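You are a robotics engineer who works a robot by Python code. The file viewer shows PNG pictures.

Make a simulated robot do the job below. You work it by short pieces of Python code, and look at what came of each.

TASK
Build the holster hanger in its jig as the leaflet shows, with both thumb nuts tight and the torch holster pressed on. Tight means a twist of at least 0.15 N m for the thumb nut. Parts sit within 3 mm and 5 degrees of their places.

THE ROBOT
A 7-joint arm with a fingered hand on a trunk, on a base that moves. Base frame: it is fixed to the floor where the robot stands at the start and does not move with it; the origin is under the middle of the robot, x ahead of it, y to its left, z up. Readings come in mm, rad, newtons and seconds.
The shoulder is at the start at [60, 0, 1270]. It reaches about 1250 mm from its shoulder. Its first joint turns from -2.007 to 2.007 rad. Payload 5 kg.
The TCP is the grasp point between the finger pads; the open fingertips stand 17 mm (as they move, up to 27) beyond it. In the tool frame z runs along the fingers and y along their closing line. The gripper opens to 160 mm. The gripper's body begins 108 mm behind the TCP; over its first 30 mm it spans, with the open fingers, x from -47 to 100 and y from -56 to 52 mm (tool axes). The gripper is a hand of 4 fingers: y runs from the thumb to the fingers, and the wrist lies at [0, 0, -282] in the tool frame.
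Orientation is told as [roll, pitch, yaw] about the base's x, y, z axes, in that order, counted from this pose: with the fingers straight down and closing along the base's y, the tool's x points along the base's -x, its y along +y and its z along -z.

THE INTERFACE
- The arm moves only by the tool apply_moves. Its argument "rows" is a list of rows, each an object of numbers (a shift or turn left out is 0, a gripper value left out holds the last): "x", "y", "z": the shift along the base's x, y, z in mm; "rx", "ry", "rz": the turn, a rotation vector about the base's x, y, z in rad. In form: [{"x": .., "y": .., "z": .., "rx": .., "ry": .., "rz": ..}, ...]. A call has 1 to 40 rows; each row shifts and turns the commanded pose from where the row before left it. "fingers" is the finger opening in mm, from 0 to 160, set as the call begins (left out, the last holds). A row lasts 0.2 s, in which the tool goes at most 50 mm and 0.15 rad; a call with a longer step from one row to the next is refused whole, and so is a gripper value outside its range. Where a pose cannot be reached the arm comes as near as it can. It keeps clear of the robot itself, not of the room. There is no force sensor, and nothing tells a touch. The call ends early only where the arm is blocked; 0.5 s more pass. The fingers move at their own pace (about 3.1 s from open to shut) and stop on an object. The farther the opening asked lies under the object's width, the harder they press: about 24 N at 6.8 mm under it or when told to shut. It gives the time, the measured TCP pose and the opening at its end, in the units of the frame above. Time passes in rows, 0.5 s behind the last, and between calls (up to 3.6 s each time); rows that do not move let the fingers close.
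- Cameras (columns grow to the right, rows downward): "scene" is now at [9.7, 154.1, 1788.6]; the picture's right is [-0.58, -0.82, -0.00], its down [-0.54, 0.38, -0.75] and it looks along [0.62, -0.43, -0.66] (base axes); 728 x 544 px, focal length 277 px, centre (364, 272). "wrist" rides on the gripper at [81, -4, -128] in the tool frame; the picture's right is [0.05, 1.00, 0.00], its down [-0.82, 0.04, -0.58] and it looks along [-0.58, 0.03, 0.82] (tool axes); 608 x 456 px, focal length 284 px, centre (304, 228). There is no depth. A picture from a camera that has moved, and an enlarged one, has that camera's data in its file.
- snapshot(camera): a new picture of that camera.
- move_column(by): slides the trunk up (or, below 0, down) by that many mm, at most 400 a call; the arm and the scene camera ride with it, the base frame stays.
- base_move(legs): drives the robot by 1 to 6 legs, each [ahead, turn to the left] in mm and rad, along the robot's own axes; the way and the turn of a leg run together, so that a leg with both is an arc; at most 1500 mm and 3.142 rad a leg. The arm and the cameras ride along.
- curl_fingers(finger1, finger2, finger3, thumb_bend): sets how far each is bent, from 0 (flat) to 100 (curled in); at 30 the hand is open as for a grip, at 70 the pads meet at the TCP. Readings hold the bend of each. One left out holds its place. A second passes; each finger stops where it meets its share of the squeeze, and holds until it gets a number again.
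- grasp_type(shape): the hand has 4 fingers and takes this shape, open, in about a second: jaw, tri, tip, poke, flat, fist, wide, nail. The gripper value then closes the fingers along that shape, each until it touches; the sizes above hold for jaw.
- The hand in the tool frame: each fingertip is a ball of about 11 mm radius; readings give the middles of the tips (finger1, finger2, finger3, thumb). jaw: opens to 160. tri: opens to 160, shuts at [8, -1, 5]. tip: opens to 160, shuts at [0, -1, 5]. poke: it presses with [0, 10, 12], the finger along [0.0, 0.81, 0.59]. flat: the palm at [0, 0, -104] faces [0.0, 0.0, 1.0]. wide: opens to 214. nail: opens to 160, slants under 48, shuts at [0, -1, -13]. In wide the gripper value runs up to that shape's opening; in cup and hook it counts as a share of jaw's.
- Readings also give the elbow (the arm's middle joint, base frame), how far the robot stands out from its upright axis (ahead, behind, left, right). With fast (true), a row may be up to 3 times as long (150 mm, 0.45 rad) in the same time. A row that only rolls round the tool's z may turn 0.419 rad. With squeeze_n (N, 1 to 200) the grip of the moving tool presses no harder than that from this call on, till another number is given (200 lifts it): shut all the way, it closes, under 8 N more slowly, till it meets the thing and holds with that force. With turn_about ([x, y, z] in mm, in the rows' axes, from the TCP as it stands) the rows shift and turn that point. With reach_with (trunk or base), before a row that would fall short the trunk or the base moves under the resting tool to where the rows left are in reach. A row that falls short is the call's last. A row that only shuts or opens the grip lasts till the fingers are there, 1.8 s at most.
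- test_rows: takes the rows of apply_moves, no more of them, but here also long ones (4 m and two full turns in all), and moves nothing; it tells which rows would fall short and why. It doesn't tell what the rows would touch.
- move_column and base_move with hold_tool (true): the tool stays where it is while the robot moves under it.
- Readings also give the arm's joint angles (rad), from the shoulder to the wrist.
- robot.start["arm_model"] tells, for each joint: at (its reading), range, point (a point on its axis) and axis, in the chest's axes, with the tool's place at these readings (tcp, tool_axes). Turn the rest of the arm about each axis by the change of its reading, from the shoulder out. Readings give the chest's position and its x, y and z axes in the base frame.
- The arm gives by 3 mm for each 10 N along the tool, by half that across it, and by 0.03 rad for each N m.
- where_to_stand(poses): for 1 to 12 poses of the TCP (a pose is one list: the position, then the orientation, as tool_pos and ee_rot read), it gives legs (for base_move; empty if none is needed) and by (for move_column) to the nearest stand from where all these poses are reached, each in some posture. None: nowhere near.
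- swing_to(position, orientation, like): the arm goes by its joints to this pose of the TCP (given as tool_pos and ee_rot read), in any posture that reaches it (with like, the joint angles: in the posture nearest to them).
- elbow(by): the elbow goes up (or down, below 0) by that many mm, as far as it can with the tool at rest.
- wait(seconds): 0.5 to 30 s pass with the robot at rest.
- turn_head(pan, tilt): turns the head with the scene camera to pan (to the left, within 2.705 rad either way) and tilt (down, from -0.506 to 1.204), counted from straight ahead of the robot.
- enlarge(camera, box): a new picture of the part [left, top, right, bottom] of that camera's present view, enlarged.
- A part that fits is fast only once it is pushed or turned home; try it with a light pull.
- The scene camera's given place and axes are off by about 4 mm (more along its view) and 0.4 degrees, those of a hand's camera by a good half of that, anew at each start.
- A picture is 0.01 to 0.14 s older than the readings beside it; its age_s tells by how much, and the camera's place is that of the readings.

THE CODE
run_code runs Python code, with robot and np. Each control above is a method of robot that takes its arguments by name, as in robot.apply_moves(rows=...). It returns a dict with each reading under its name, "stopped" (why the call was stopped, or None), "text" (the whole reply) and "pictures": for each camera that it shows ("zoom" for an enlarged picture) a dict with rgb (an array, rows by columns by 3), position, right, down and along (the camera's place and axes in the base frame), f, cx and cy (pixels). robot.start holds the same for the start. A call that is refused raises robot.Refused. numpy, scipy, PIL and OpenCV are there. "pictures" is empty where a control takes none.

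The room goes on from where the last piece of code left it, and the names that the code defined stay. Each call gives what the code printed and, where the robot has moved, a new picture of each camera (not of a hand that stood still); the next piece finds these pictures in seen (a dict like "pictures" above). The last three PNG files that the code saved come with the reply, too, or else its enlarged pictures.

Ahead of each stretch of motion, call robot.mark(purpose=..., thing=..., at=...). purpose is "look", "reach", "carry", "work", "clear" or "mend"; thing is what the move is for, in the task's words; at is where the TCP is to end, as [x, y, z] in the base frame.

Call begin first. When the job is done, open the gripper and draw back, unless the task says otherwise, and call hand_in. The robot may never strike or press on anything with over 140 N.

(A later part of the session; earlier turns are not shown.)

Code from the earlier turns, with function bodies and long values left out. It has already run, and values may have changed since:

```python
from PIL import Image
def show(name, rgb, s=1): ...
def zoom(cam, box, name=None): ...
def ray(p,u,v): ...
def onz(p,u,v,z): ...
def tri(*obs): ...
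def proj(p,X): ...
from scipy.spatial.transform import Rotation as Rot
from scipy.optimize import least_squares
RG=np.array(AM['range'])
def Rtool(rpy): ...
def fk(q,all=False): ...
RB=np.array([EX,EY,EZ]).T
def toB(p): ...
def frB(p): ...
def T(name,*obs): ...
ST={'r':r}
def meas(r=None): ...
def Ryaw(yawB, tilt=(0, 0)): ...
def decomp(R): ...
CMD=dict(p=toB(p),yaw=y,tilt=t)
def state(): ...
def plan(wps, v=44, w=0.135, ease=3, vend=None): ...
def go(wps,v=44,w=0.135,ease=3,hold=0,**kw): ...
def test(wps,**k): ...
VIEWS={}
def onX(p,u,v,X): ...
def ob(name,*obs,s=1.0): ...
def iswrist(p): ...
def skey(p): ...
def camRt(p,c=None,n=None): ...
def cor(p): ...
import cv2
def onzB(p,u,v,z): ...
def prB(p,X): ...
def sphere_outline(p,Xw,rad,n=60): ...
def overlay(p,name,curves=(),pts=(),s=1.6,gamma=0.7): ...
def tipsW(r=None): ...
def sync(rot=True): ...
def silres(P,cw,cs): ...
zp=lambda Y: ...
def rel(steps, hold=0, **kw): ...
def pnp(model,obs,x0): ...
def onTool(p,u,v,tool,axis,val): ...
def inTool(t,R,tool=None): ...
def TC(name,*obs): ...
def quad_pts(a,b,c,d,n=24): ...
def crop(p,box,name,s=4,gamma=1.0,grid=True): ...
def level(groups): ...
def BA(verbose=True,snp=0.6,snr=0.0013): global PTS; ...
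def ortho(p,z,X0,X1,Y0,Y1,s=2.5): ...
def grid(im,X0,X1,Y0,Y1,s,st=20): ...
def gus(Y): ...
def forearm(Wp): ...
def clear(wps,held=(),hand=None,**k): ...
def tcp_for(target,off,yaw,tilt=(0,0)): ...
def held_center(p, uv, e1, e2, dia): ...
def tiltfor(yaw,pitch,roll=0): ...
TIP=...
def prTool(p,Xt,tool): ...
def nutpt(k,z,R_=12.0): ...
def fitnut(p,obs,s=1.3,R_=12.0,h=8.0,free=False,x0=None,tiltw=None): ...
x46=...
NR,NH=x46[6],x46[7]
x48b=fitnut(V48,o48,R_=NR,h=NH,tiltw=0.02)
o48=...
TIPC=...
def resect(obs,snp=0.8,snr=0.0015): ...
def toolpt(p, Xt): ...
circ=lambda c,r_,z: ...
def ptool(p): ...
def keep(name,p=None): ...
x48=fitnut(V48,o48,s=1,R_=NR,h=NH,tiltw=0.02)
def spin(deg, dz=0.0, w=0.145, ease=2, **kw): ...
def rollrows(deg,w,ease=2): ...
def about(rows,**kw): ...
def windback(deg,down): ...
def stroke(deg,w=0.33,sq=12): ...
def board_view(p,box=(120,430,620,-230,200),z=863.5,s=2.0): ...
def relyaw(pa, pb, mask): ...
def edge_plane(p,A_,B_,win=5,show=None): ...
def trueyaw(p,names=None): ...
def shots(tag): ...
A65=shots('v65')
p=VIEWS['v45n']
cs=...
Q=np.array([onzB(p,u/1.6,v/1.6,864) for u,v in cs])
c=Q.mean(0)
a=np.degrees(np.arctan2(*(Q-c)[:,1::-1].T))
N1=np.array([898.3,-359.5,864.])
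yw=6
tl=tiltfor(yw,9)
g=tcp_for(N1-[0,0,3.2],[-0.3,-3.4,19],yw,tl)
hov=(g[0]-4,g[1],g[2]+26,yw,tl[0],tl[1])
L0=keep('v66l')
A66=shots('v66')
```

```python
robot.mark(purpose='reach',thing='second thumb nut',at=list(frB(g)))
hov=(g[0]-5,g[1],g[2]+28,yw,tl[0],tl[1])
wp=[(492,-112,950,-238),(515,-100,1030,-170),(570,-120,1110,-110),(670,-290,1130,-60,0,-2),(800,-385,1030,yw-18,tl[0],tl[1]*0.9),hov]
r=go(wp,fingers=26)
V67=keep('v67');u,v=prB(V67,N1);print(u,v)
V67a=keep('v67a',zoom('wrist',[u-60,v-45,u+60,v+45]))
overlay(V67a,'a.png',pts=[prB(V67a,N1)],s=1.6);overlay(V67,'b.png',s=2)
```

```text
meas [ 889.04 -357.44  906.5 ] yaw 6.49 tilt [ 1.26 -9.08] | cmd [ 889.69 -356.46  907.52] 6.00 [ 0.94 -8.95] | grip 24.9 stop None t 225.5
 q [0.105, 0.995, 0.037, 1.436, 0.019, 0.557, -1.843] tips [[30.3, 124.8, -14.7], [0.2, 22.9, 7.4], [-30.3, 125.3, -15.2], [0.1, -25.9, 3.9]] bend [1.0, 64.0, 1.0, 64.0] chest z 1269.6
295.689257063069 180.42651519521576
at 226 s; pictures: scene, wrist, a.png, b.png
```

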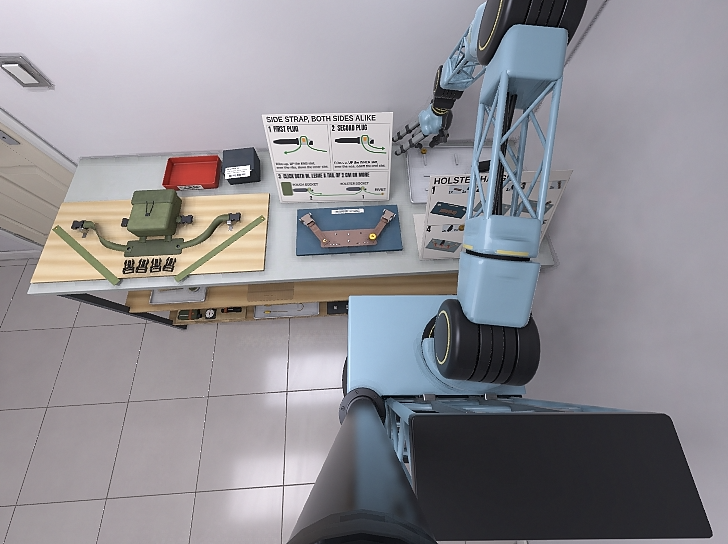

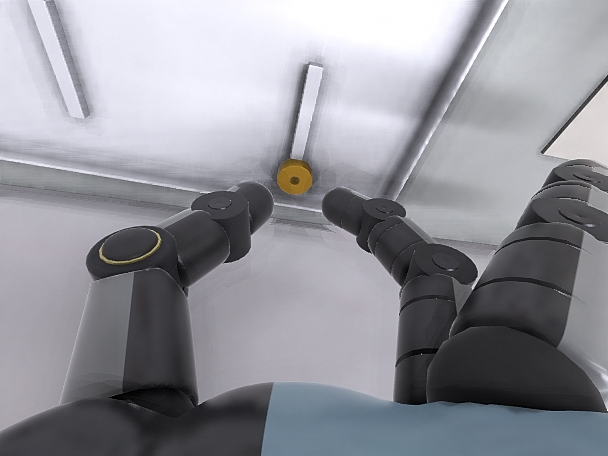

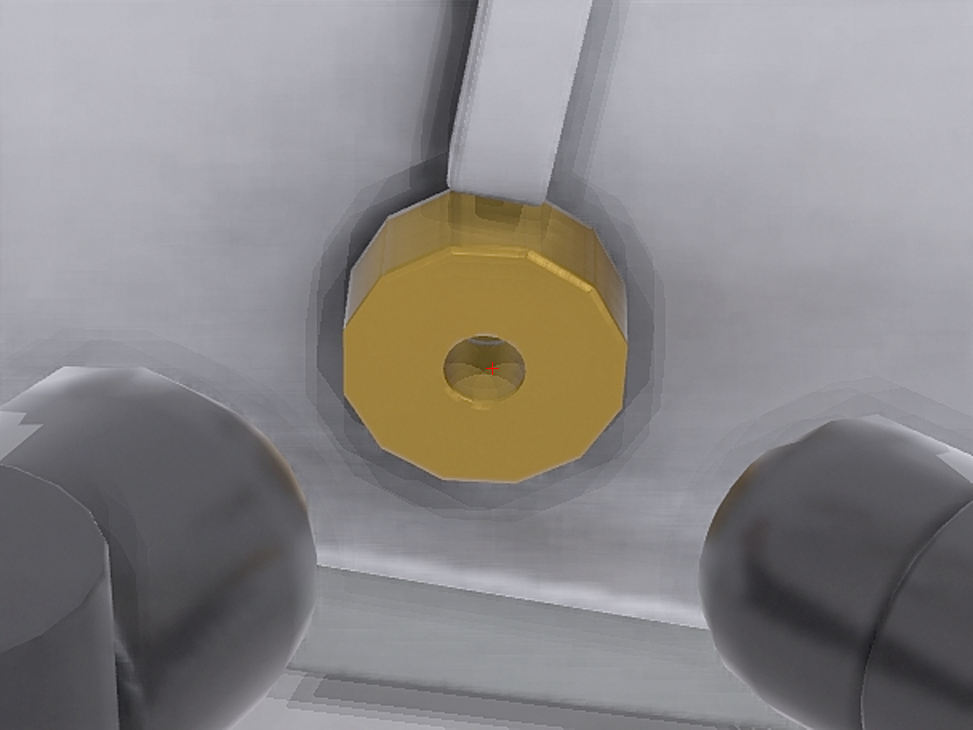

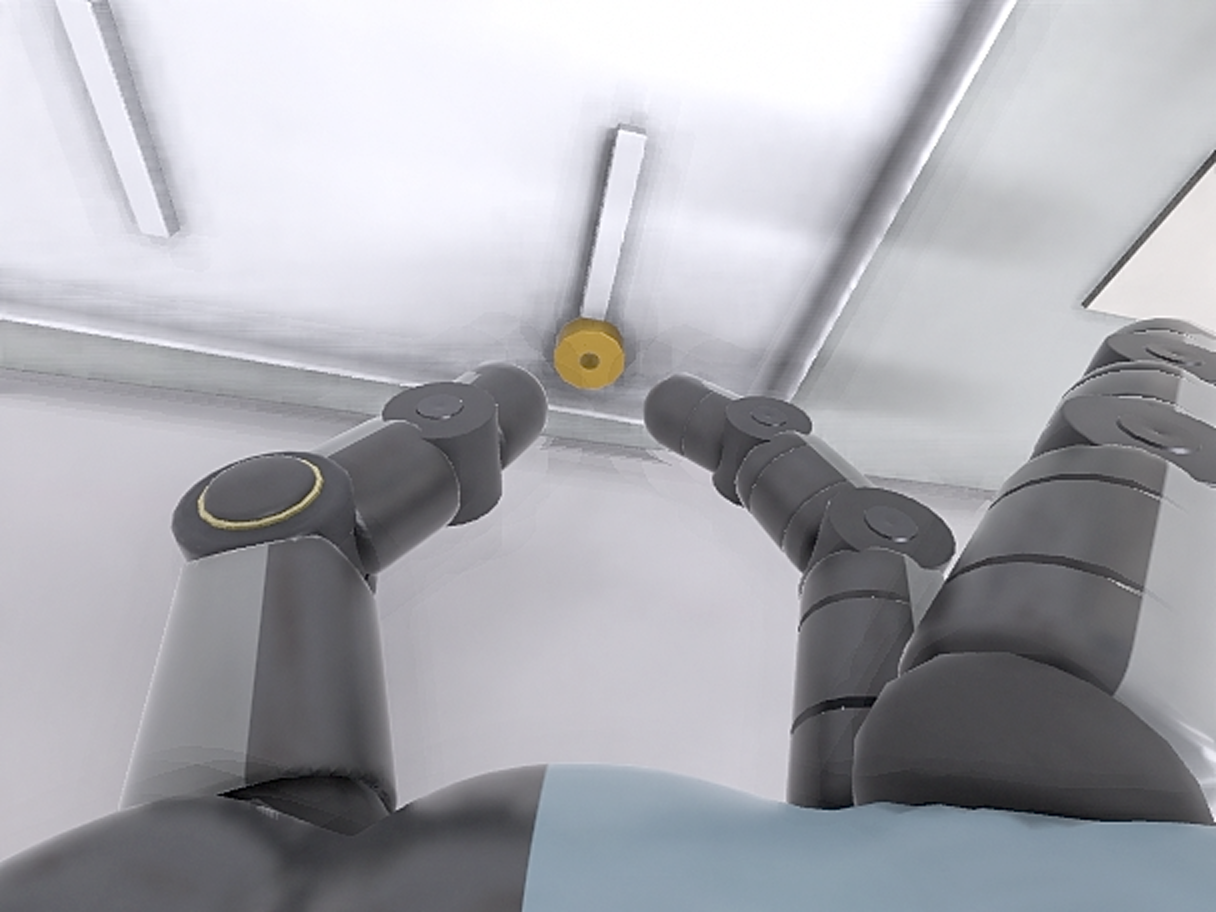

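```python
p=V67a
cs=[(451,252),(527,254),(591,291),(626,348),(622,409),(581,458),(516,482),(444,479),(381,446),(344,389),(344,328),(384,277)]
Q=np.array([onzB(p,u/1.6,v/1.6,864) for u,v in cs]);c=Q.mean(0);print(c,np.linalg.norm(Q-c,axis=1),np.linalg.norm(Q-c,axis=1).mean())
a=np.degrees(np.arctan2(*(Q-c)[:,1::-1].T));print(a%30)
print(onzB(p,484/1.6,369/1.6,864))
print(p['tool'])
print('tcp from picture',toolpt(p,[0,0,0]))
for u,v in [(290,668),(600,700)]: print('bench back edge',onzB(p,u/1.6,v/1.6,850))
for u,v in [(0,368),(200,393),(900,482)]: print('bench back edge',onzB(V67,u/2,v/2,850))
```

```text
[ 898.62 -360.08  864.  ] [11.57 11.72 11.66 11.89 12.11 12.1  11.88 11.91 11.89 11.9  12.08 11.93] 11.887302112905521
[21.02 21.02 20.49 19.92 20.33 20.83 21.05 20.79 20.03 18.29 19.06 20.13]
[ 898.49 -360.13  864.  ]
(array([956.57,  42.68, 907.56]), array([[-0.85, -0.51,  0.14],
       [-0.51,  0.86,  0.08],
       [-0.16, -0.  , -0.99]]))
tcp from picture [ 888.02 -358.18  907.56]
bench back edge [ 947.61 -373.61  850.  ]
bench back edge [ 946.94 -341.89  850.  ]
bench back edge [ 946.31 -574.18  850.  ]
bench back edge [ 946.93 -504.87  850.  ]
bench back edge [ 950.43 -214.24  850.  ]
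at 226 s; pictures: none, as the robot has not moved
```

```python
d=np.array([898.55,-360.1,864])-toolpt(V67a,[0,0,0])-(N1-g);print(d)
t_=CMD['p']+d
robot.mark(purpose='reach',thing='second thumb nut',at=list(frB(t_)))
r=go([(t_[0],t_[1],t_[2],yw,tl[0],tl[1])],v=9,ease=2)
V68=keep('v68a',zoom('wrist',[235,140,370,241]))
overlay(V68,'a.png',pts=[prTool(V68,np.array([-0.3,-3.4,15.8]),V68['tool'])],s=1.3)
```

```text
[  6.92   1.12 -28.04]
meas [ 895.29 -355.78  880.9 ] yaw 6.49 tilt [ 1.21 -9.09] | cmd [ 896.62 -355.34  879.48] 6.00 [ 0.94 -8.95] | grip 24.9 stop None t 227.0
 q [0.103, 1.044, 0.038, 1.401, 0.014, 0.541, -1.838] tips [[30.3, 124.8, -14.7], [0.2, 22.9, 7.4], [-30.3, 125.3, -15.2], [0.1, -25.9, 3.9]] bend [1.0, 64.0, 1.0, 64.0] chest z 1269.4
at 227 s; pictures: scene, wrist, a.png
```

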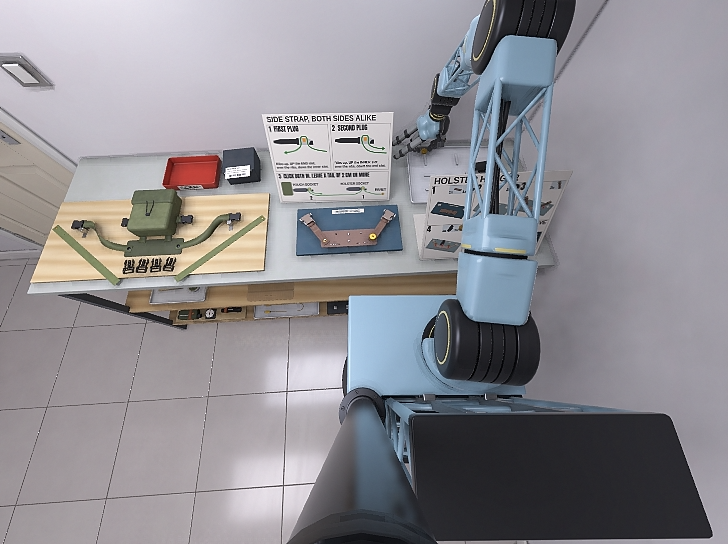

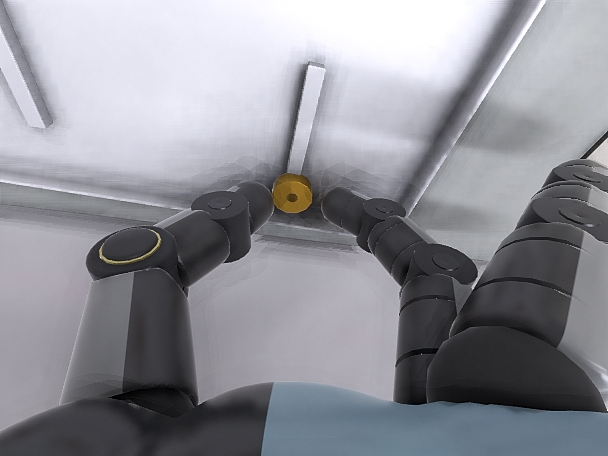

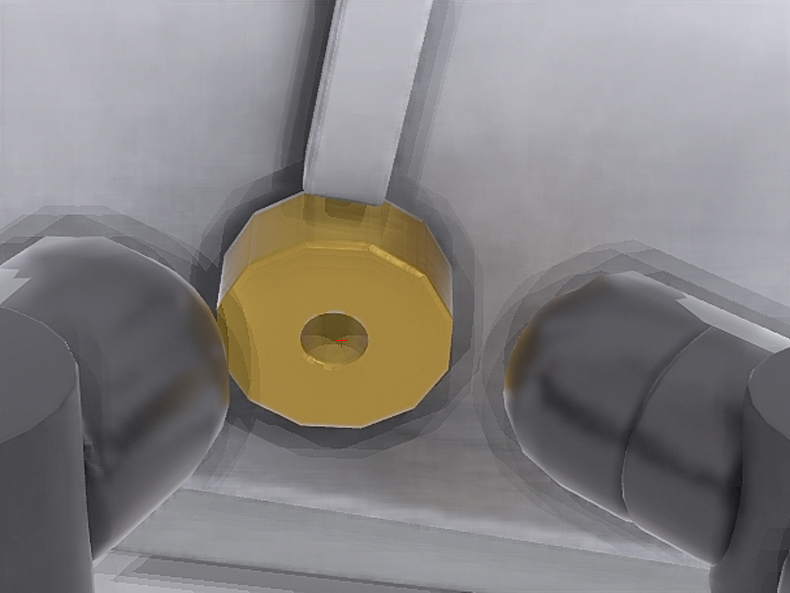

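```python
r=rel([(0,0,0)],fingers=0,squeeze_n=12)
V69=keep('v69a',zoom('wrist',[235,140,370,241]))
overlay(V69,'a.png',s=1.3);overlay(VIEWS['v50a'] if 'v50a' in VIEWS else V69,'b.png',s=1.3)
```

```text
meas [ 895.63 -356.71  880.7 ] yaw 6.49 tilt [ 1.21 -9.09] | cmd [ 896.62 -355.34  879.48] 6.00 [ 0.94 -8.95] | grip 10.1 stop None t 228.2
 q [0.103, 1.044, 0.038, 1.403, 0.014, 0.541, -1.838] tips [[28.7, 120.0, -12.3], [0.2, 11.5, 4.5], [-29.6, 120.5, -11.5], [-0.2, -15.5, 2.6]] bend [4.0, 70.0, 5.0, 67.0] chest z 1269.5
at 228 s; pictures: scene, wrist, a.png, b.png
```

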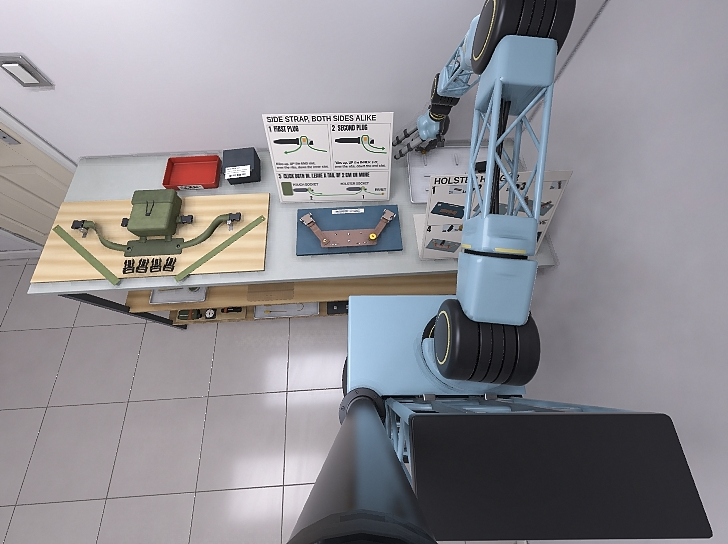

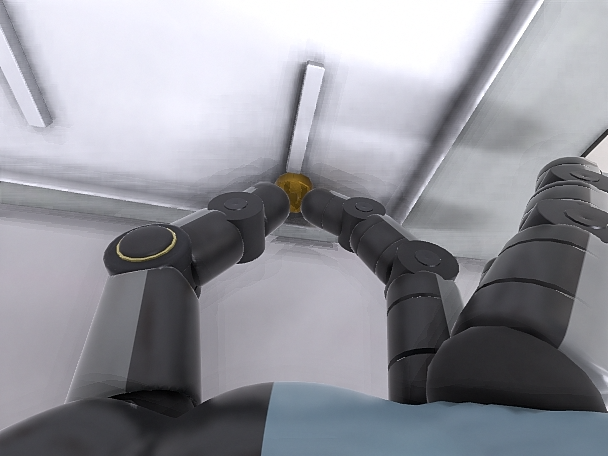

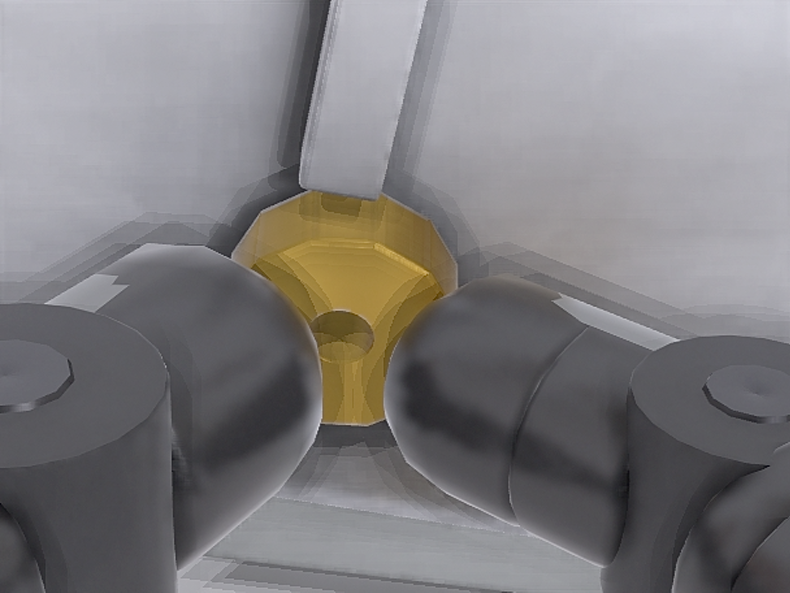

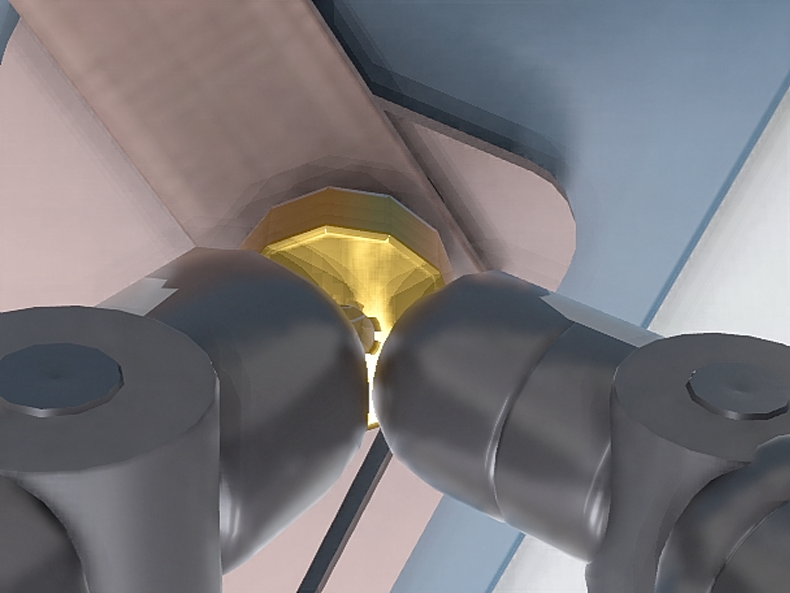

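```python
V69b=keep('v69b',zoom('wrist',[235,140,370,241]))
overlay(V69b,'a.png',s=1.3);overlay(VIEWS['v47'],'b.png',s=1.3);overlay(VIEWS['v46'],'c.png',s=1.3)
print(x46,x48,x48b)
o=[(2,0,0,0)]
print(o48)
```

```text
[ 0.08 -4.72 15.8  -0.   -0.   -0.01 11.89  9.02] [-0.63 -3.52 17.73 -0.01 -0.02  0.07] [-0.97 -1.99 20.03 -0.02 -0.    0.03]
[(-1, 0, 246, 172.5), (0, 0, 293.5, 178.5), (1, 0, 333.5, 206), (-2, 0, 203, 190), (-1, 1, 248, 145), (0, 1, 295.5, 149.5), (1, 1, 333.5, 175.5), (-2, 1, 205.5, 162.5), (None, 0, 262, 256.5)]
at 228 s; pictures: a.png, b.png, c.png
```

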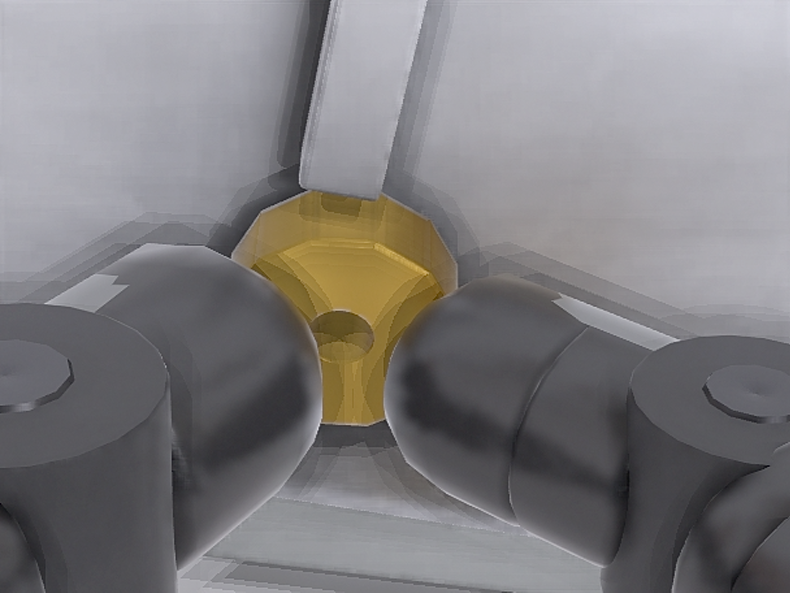

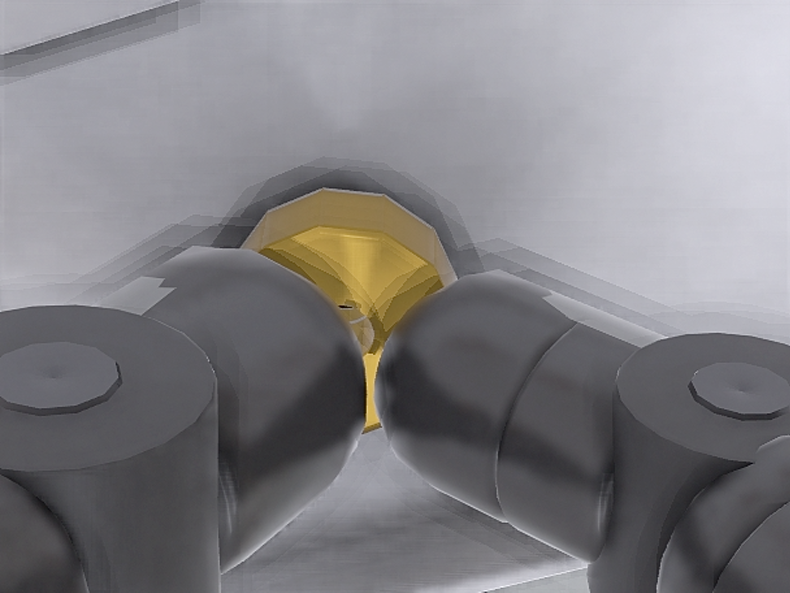

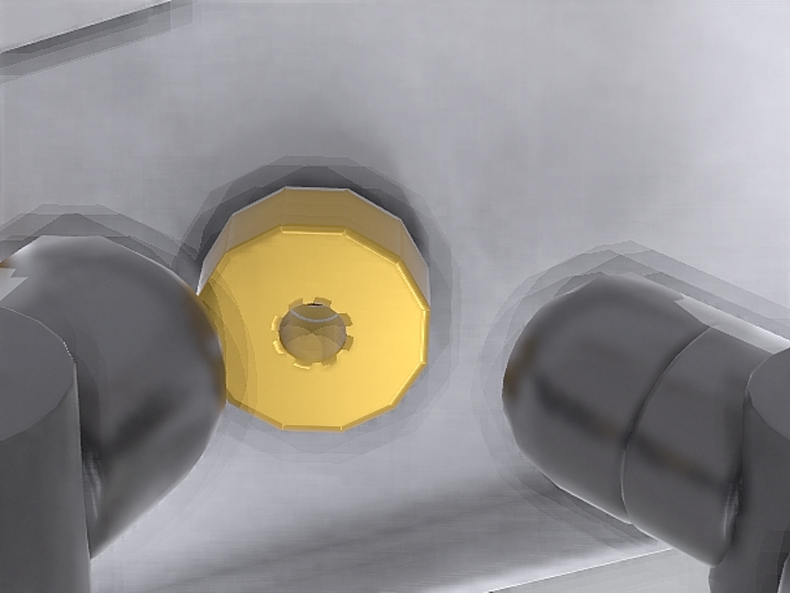

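```python
def enh(p,name,box=None,s=2.6):
    im=p['rgb'].astype(float);b=box or (0,0,im.shape[1],im.shape[0]);im=im[b[1]:b[3],b[0]:b[2]]
    lo,hi=np.percentile(im,[0.5,99.8]);im=np.clip((im-lo)/(hi-lo),0,1)**0.8*255
    Image.fromarray(cv2.resize(im.astype(np.uint8),None,fx=s,fy=s,interpolation=cv2.INTER_CUBIC)).save(name)
enh(V68,'a.png',(140,120,380,350),4);enh(V69b,'b.png',(140,120,380,350),4)
```

```text
at 228 s; pictures: a.png, b.png
```

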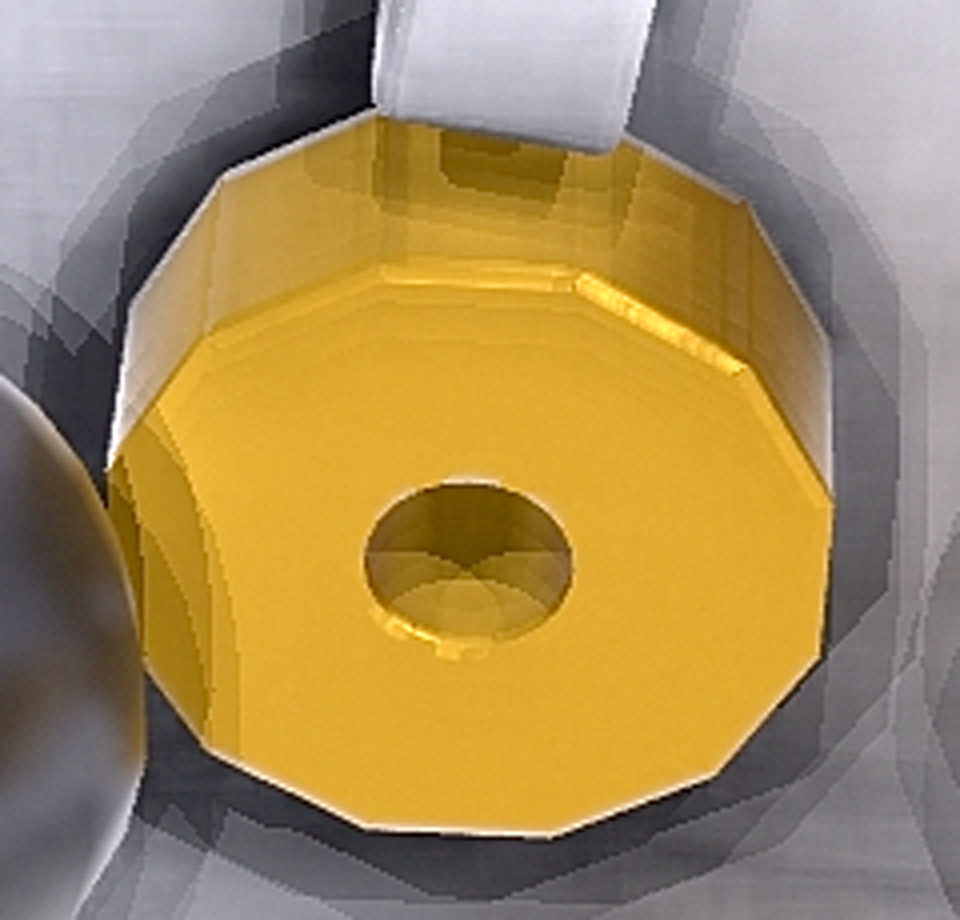

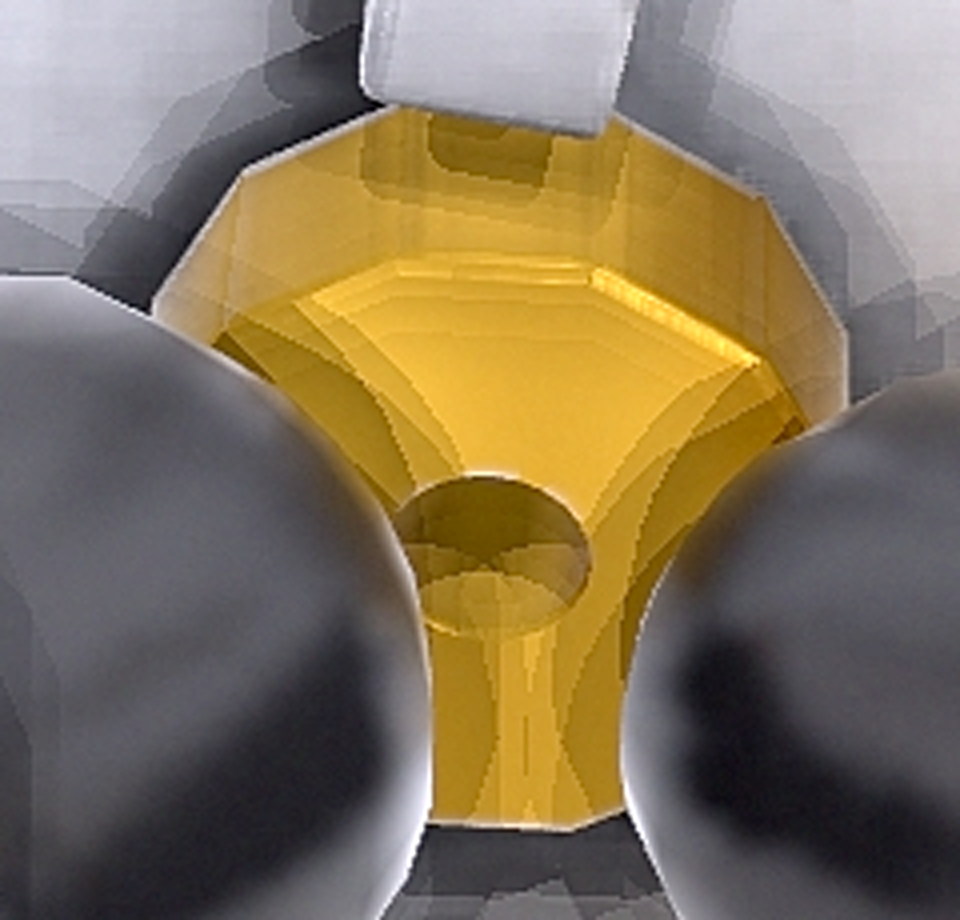

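```python
def cv(u,v,box=(140,120),s=4): return (box[0]+u/s,box[1]+v/s)
# corner k: angle 15+30k about tool z ; k=0 right of top-middle, -1 left
oa=[(-1,0,381,264),(0,0,577,270),(1,0,747,365),(2,0,832,503),(3,0,820,658),(4,0,716,778),(5,0,550,837),(6,0,364,829),(7,0,207,749),(-2,0,207,333),(-3,0,108,468),(-1,1,375,110),(1,1,748,202),(-2,1,219,180),(2,1,830,342),(-3,1,131,302),(None,0,469,560)]
xa=fitnut(V68,[(k,b)+cv(u,v) for k,b,u,v in oa],s=1.0,R_=NR,h=NH)
ob_=[(0,0,596,264),(1,0,764,358),(-1,0,398,256),(1,1,764,195),(-2,1,242,172),(2,1,847,335),(5,0,572,830),(None,0,490,553)]
xb=fitnut(V69b,[(k,b)+cv(u,v) for k,b,u,v in ob_],s=1.0,R_=NR,h=NH)
```

```text
centre [ 0.01 -4.08 15.36] rot deg [0.1  8.3  0.44] [] rms 1.06
centre [-0.26 -3.43 16.34] rot deg [-0.4   8.13 -0.02] [] rms 0.49
at 228 s; pictures: none, as the robot has not moved
```

```python
r=rel([(0,0,0.7),(0,0,0.8)],hold=1,fingers=0)
V70=keep('v70a',zoom('wrist',[235,140,370,241]))
enh(V70,'a.png',(140,120,380,350),4)
```

```text
meas [ 896.16 -356.51  881.8 ] yaw 6.37 tilt [ 1.19 -9.09] | cmd [ 896.62 -355.34  880.98] 6.00 [ 0.94 -8.95] | grip 6.2 stop None t 229.3
 q [0.103, 1.042, 0.038, 1.403, 0.014, 0.541, -1.836] tips [[29.7, 102.3, 1.2], [0.0, 10.1, 5.5], [-29.5, 96.1, 3.2], [-0.2, -15.4, 2.3]] bend [21.0, 71.0, 25.0, 68.0] chest z 1269.4
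at 229 s; pictures: scene, wrist, a.png
```

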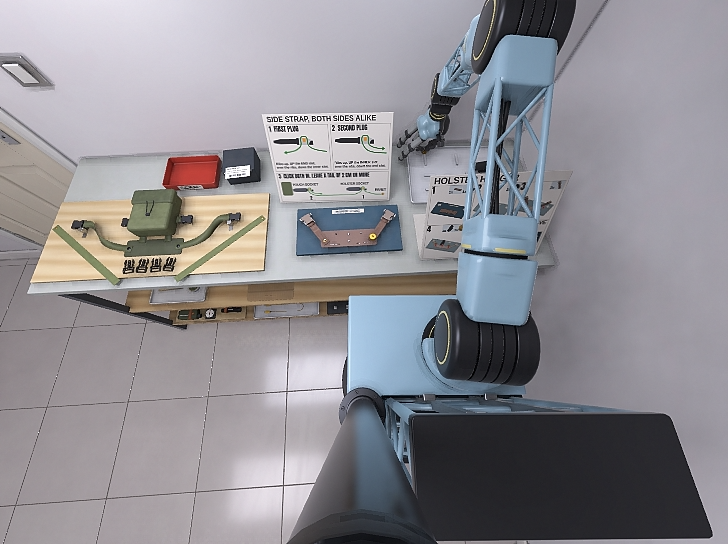

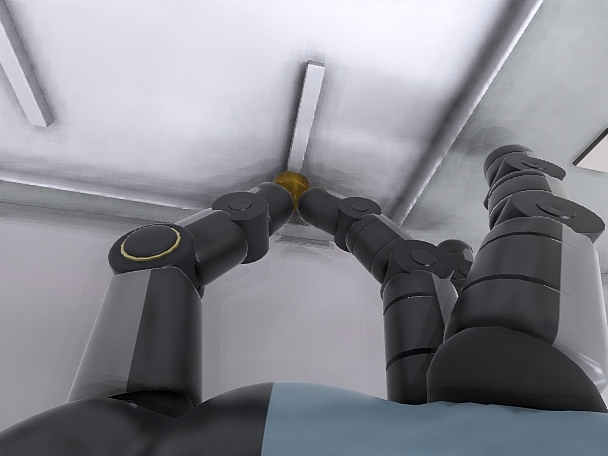

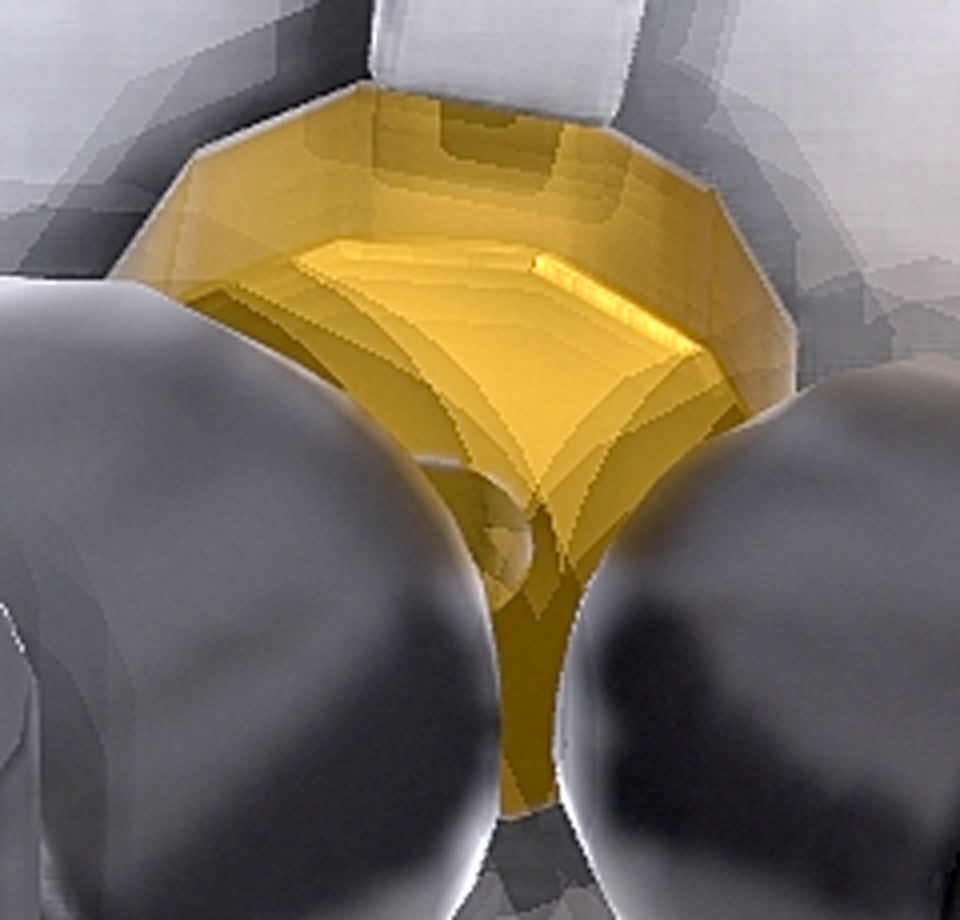

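```python
robot.mark(purpose='carry',thing='second thumb nut',at=list(frB([490,57,924])))
r=rel([(0,0,0.6),(0,0,0.8),(0,0,1.5),(-0.5,0,4),(-1.2,0,8),(-1.2,0,8)])
V71=keep('v71a',zoom('wrist',[235,140,370,241]))
enh(V71,'a.png',(140,120,380,350),4)
```

```text
meas [ 893.25 -355.19  903.9 ] yaw 6.25 tilt [ 1.12 -9.16] | cmd [ 893.72 -355.34  903.88] 6.00 [ 0.94 -8.95] | grip 5.7 stop None t 230.9
 q [0.105, 1.004, 0.042, 1.424, 0.01, 0.557, -1.833] tips [[29.6, 93.8, 5.0], [0.0, 10.1, 5.5], [-30.5, 94.3, 4.5], [-0.2, -15.4, 2.3]] bend [27.0, 70.0, 27.0, 68.0] chest z 1269.4
at 231 s; pictures: scene, wrist, a.png
```

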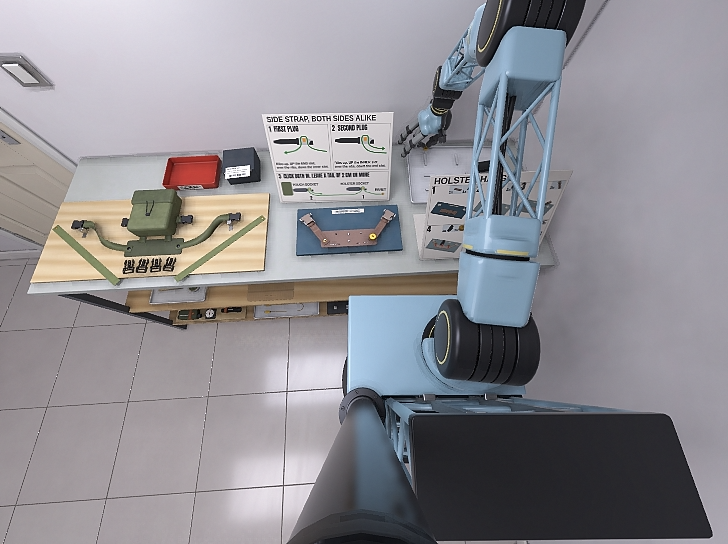

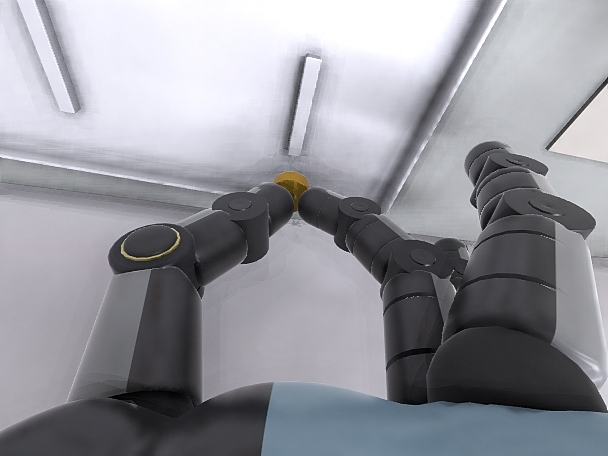

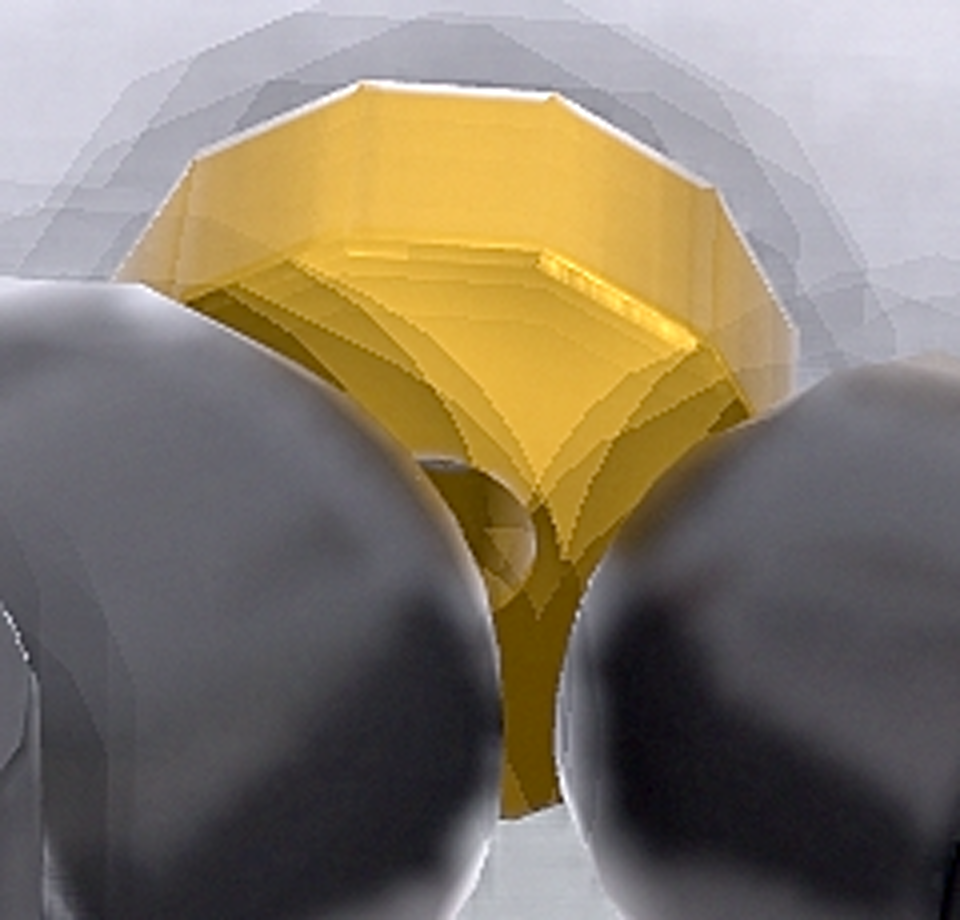

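```python
oc=[(0,0,541,247),(1,0,707,341),(-1,0,342,239),(-1,1,362,82),(0,1,555,93),(1,1,713,188),(-2,1,193,158),(2,1,797,331),(5,0,514,821),(None,0,436,540)]
x71=fitnut(V71,[(k,b)+cv(u,v) for k,b,u,v in oc],s=1.0,R_=NR,h=NH)
print(RG);print(PTS['studL'],PTS['studR'])
ax=Rot.from_rotvec(x71[3:6]).apply([0,0,1.]);print('nut axis in tool',ax, 'in bench',RB.T@V71['tool'][1]@ax)
```

```text
centre [-0.06 -5.24 16.82] rot deg [-1.11  6.98  0.46] [] rms 0.51
[[-1.95  1.95]
 [-0.31  2.71]
 [-2.57  2.57]
 [ 0.03  2.57]
 [-2.86  2.86]
 [-2.01  2.01]
 [-3.    3.  ]]
[494.33  56.57 886.83] [ 493.27 -113.49  886.84]
nut axis in tool [0.12 0.02 0.99] in bench [ 0.04  0.02 -1.  ]
at 231 s; pictures: none, as the robot has not moved
```

```python
Rn=Rot.from_rotvec(np.radians([-0.9,7.9,0]));AXN=Rn.apply([0,0,1.]);NB=x71[:3]+12*AXN;print(NB)
def leveltilt(yaw,axn):
    s_=least_squares(lambda t:(Ryaw(yaw,t)@axn)[:2],[0,0]);return s_.x
y0=105;t0=leveltilt(y0,AXN);print(t0)
hv=tcp_for(PTS['studL']+[0,0,21],NB,y0,t0);print(hv)
def T_(y,f=1): return tuple(leveltilt(y,AXN)*f)
wp=[(875,-358,960,8)+T_(8),(790,-350,1050,18)+T_(18),(680,-250,1090,40)+T_(40),(570,-70,1060,72)+T_(72),(503,42,985,98)+T_(98),tuple(hv)+(y0,)+T_(y0)]
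clear(wp,hand=TIPC)
rows,P=plan(wp)
print(robot.test_rows(rows=rows)['text'])
# coarse version with the first turn
Ps=[np.r_[CMD['p'],CMD['yaw'],CMD['tilt']]]+[np.array(q) for q in wp]+[np.r_[tcp_for(PTS['studL'],NB,y,T_(y)),y,T_(y)] for y in np.arange(y0,y0-361,-20)]
rows=[]
for a_,b_ in zip(Ps[:-1],Ps[1:]):
    d=frB(b_[:3]-a_[:3]);rv=Rot.from_matrix(Ryaw(b_[3],b_[4:])@Ryaw(a_[3],a_[4:]).T).as_rotvec()
    rows.append(dict(x=float(d[0]),y=float(d[1]),z=float(d[2]),rx=float(rv[0]),ry=float(rv[1]),rz=float(rv[2])))
print(robot.test_rows(rows=rows)['text'])
```

```text
[ 1.59 -5.05 28.7 ]
[7.86 1.18]
[489.63  52.87 936.39]
20 rows {'hanger leaflet': (66, [682.0, -253.0, 1090.0, 39.0], (30, 78, -65)), 'strap leaflet': (29, [803.0, -352.0, 1042.0, 16.0], (-30, 110, -5)), 'back wall': (11, [894.0, -355.0, 904.0, 6.0], (-59, -6, -140)), 'side wall': (339, [882.0, -358.0, 944.0, 7.0], (0, -56, -58))}
every row is in reach
fingertips at the last pose, as now bent (base frame): [[370.0, 169.0, 926.0], [415.0, 245.0, 931.0], [331.0, 214.0, 935.0], [435.0, 261.0, 934.0]]
every row is in reach
fingertips at the last pose, as now bent (base frame): [[370.0, 169.0, 905.0], [415.0, 245.0, 910.0], [331.0, 214.0, 914.0], [435.0, 261.0, 913.0]]
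at 231 s; pictures: scene, wrist
```

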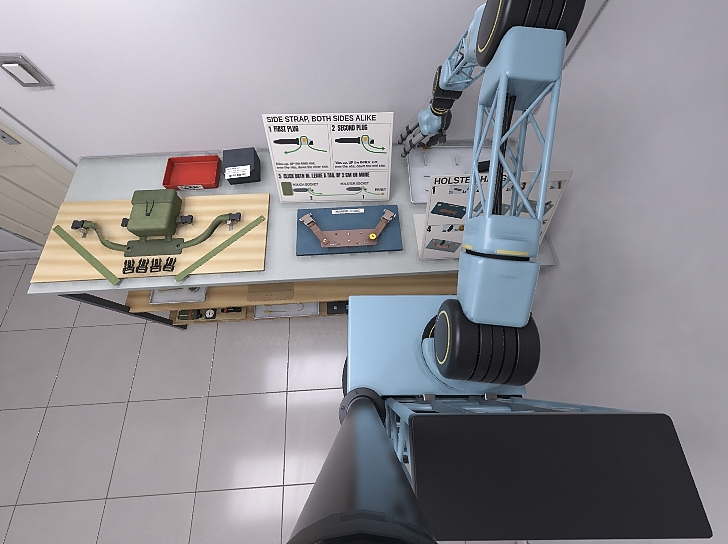

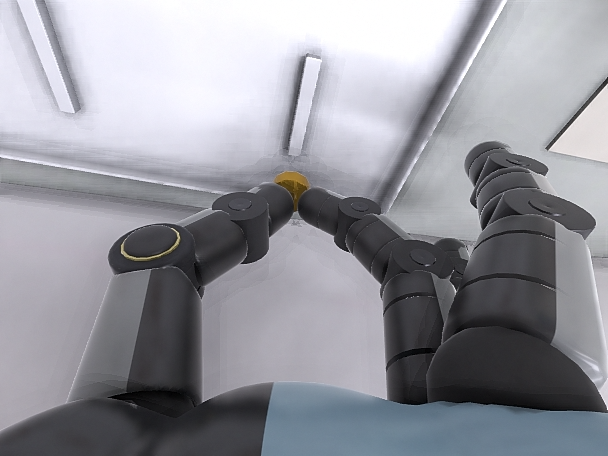

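```python
robot.mark(purpose='carry',thing='second thumb nut to the left stud',at=list(frB(hv)))
r=go(wp,v=42)
V72=keep('v72');V72a=keep('v72a',zoom('wrist',[235,120,370,221]))
V72b=keep('v72b',zoom('wrist',[130,0,430,225]))
print(prB(V72,PTS['studL']))
overlay(V72a,'a.png',pts=[prB(V72a,PTS['studL'])],s=1.6)
overlay(V72b,'b.png',pts=[prB(V72b,PTS[k]) for k in PTS if np.all(np.abs(prB(V72b,PTS[k])-[304,228])<[304,228])],s=1.8)
print({k:np.round(prB(V72,PTS[k])) for k in PTS if np.all(np.abs(prB(V72,PTS[k])-[304,228])<[304,228])})
```

```text
meas [488.63  53.63 936.4 ] yaw 105.14 tilt [8.16 1.44] | cmd [489.63  52.87 936.39] 105.00 [7.86 1.18] | grip 5.7 stop None t 235.6
 q [-0.302, 0.674, 0.375, 2.234, -0.428, 0.237, -2.457] tips [[29.6, 93.8, 5.0], [0.0, 10.1, 5.5], [-30.5, 94.3, 4.5], [-0.2, -15.4, 2.3]] bend [27.0, 71.0, 27.0, 68.0] chest z 1269.6
[289.61 168.63]
{'jig bl': array([ 95., 206.]), 'jig fl': array([302., 253.]), 'label lf': array([75., 44.]), 'label ln': array([106.,  54.]), 'nestL if': array([155., 172.]), 'nestL in': array([181., 206.]), 'nestL of': array([127., 181.]), 'nestL on': array([155., 212.]), 'padL bl': array([242., 150.]), 'padL br': array([262.,  56.]), 'padL fl': array([306., 169.]), 'padL fr': array([339.,  85.]), 'pinL': array([267.,  88.]), 'slotL i': array([345.,  81.]), 'snapNear': array([350.,  23.]), 'studL': array([290., 169.]), 'tipL': array([267.,  92.])}
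at 236 s; pictures: scene, wrist, a.png, b.png
```

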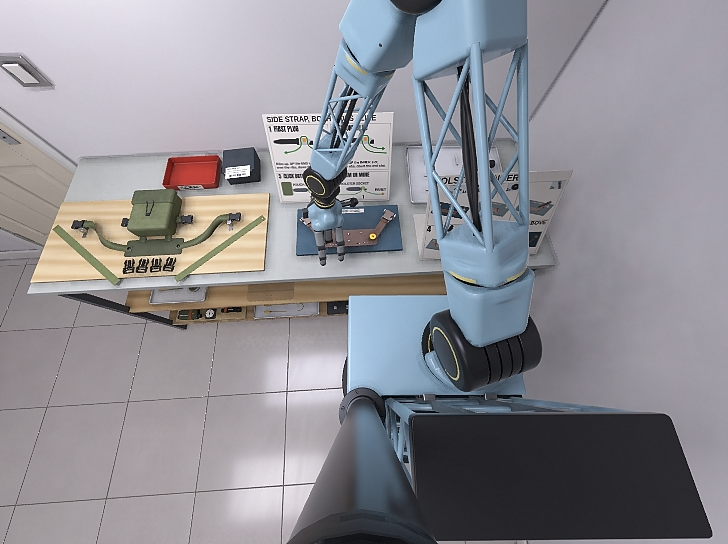

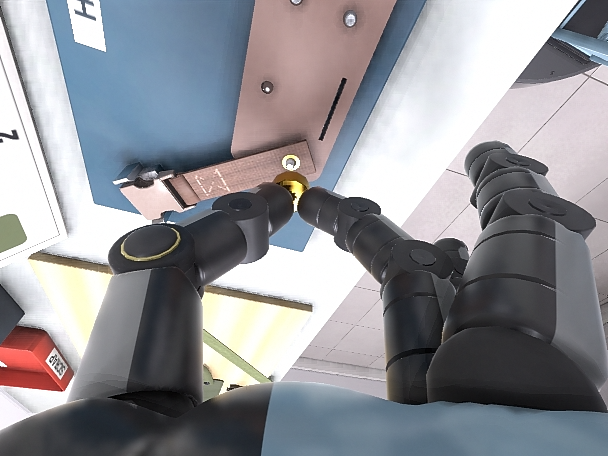

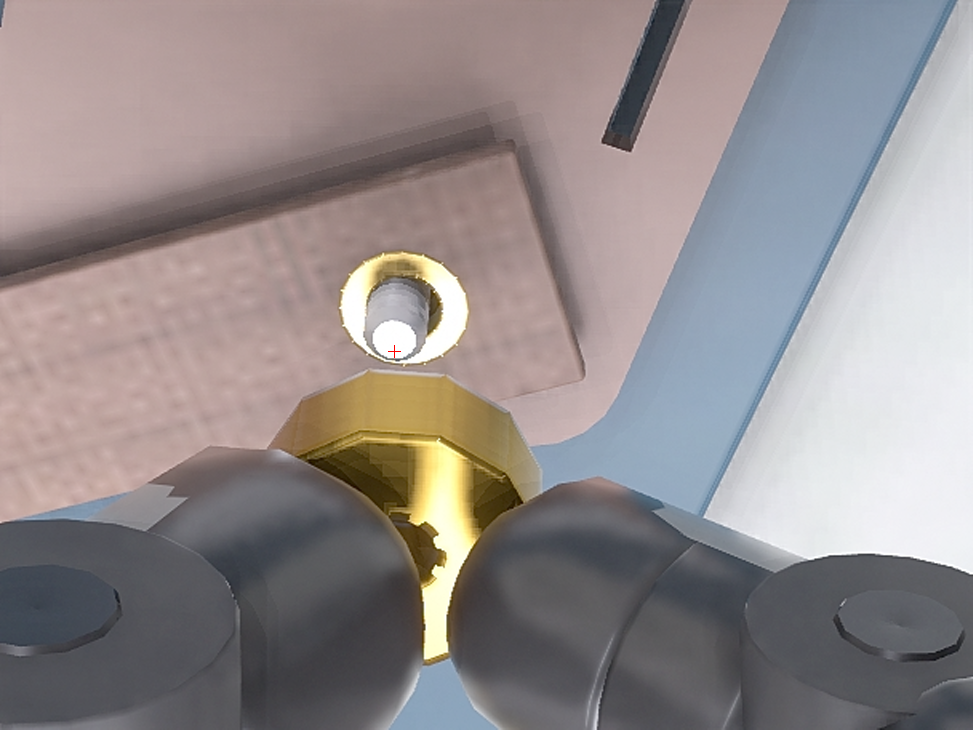

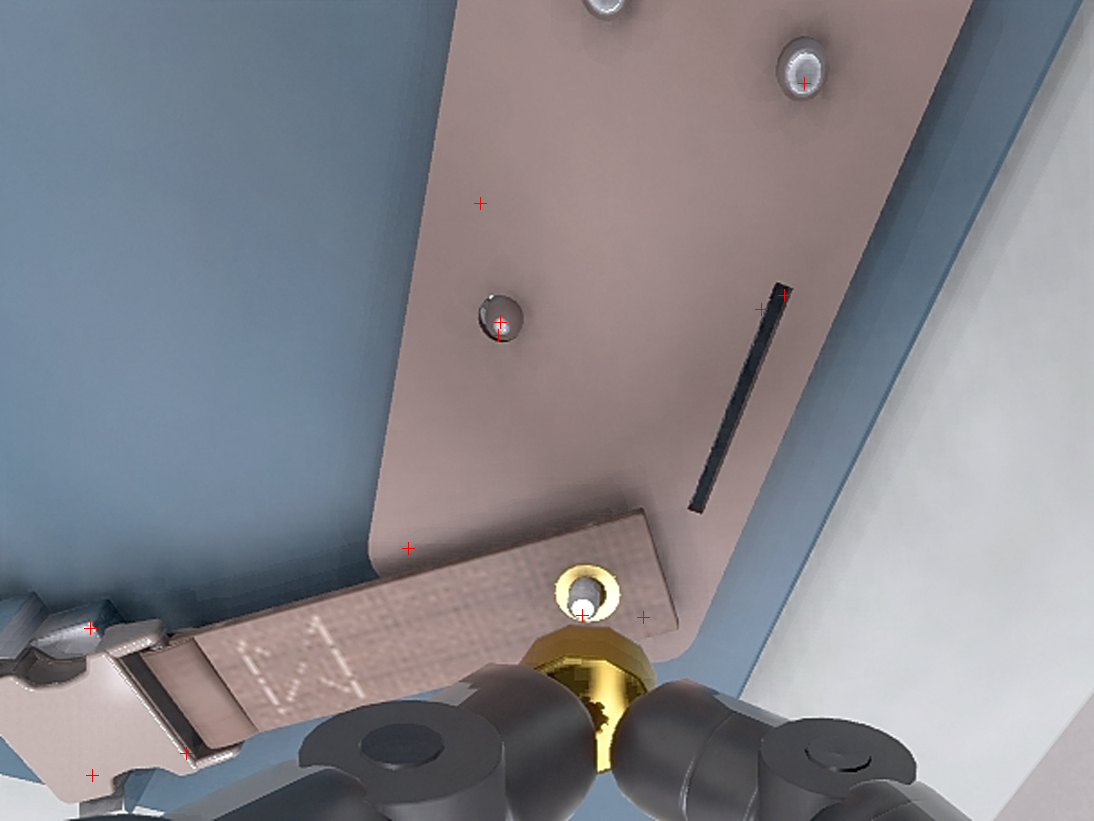

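```python
V72c=keep('v72c',zoom('wrist',[40,0,160,90]));V72d=keep('v72d',zoom('wrist',[250,200,370,290]))
overlay(V72c,'a.png',pts=[prB(V72c,PTS[k]) for k in ['label lf','label ln']],s=1.3)
overlay(V72d,'b.png',pts=[prB(V72d,PTS[k]) for k in ['jig fl']],s=1.3)
enh(V72a,'c.png',(140,190,380,430),4)
```

```text
at 236 s; pictures: a.png, b.png, c.png
```

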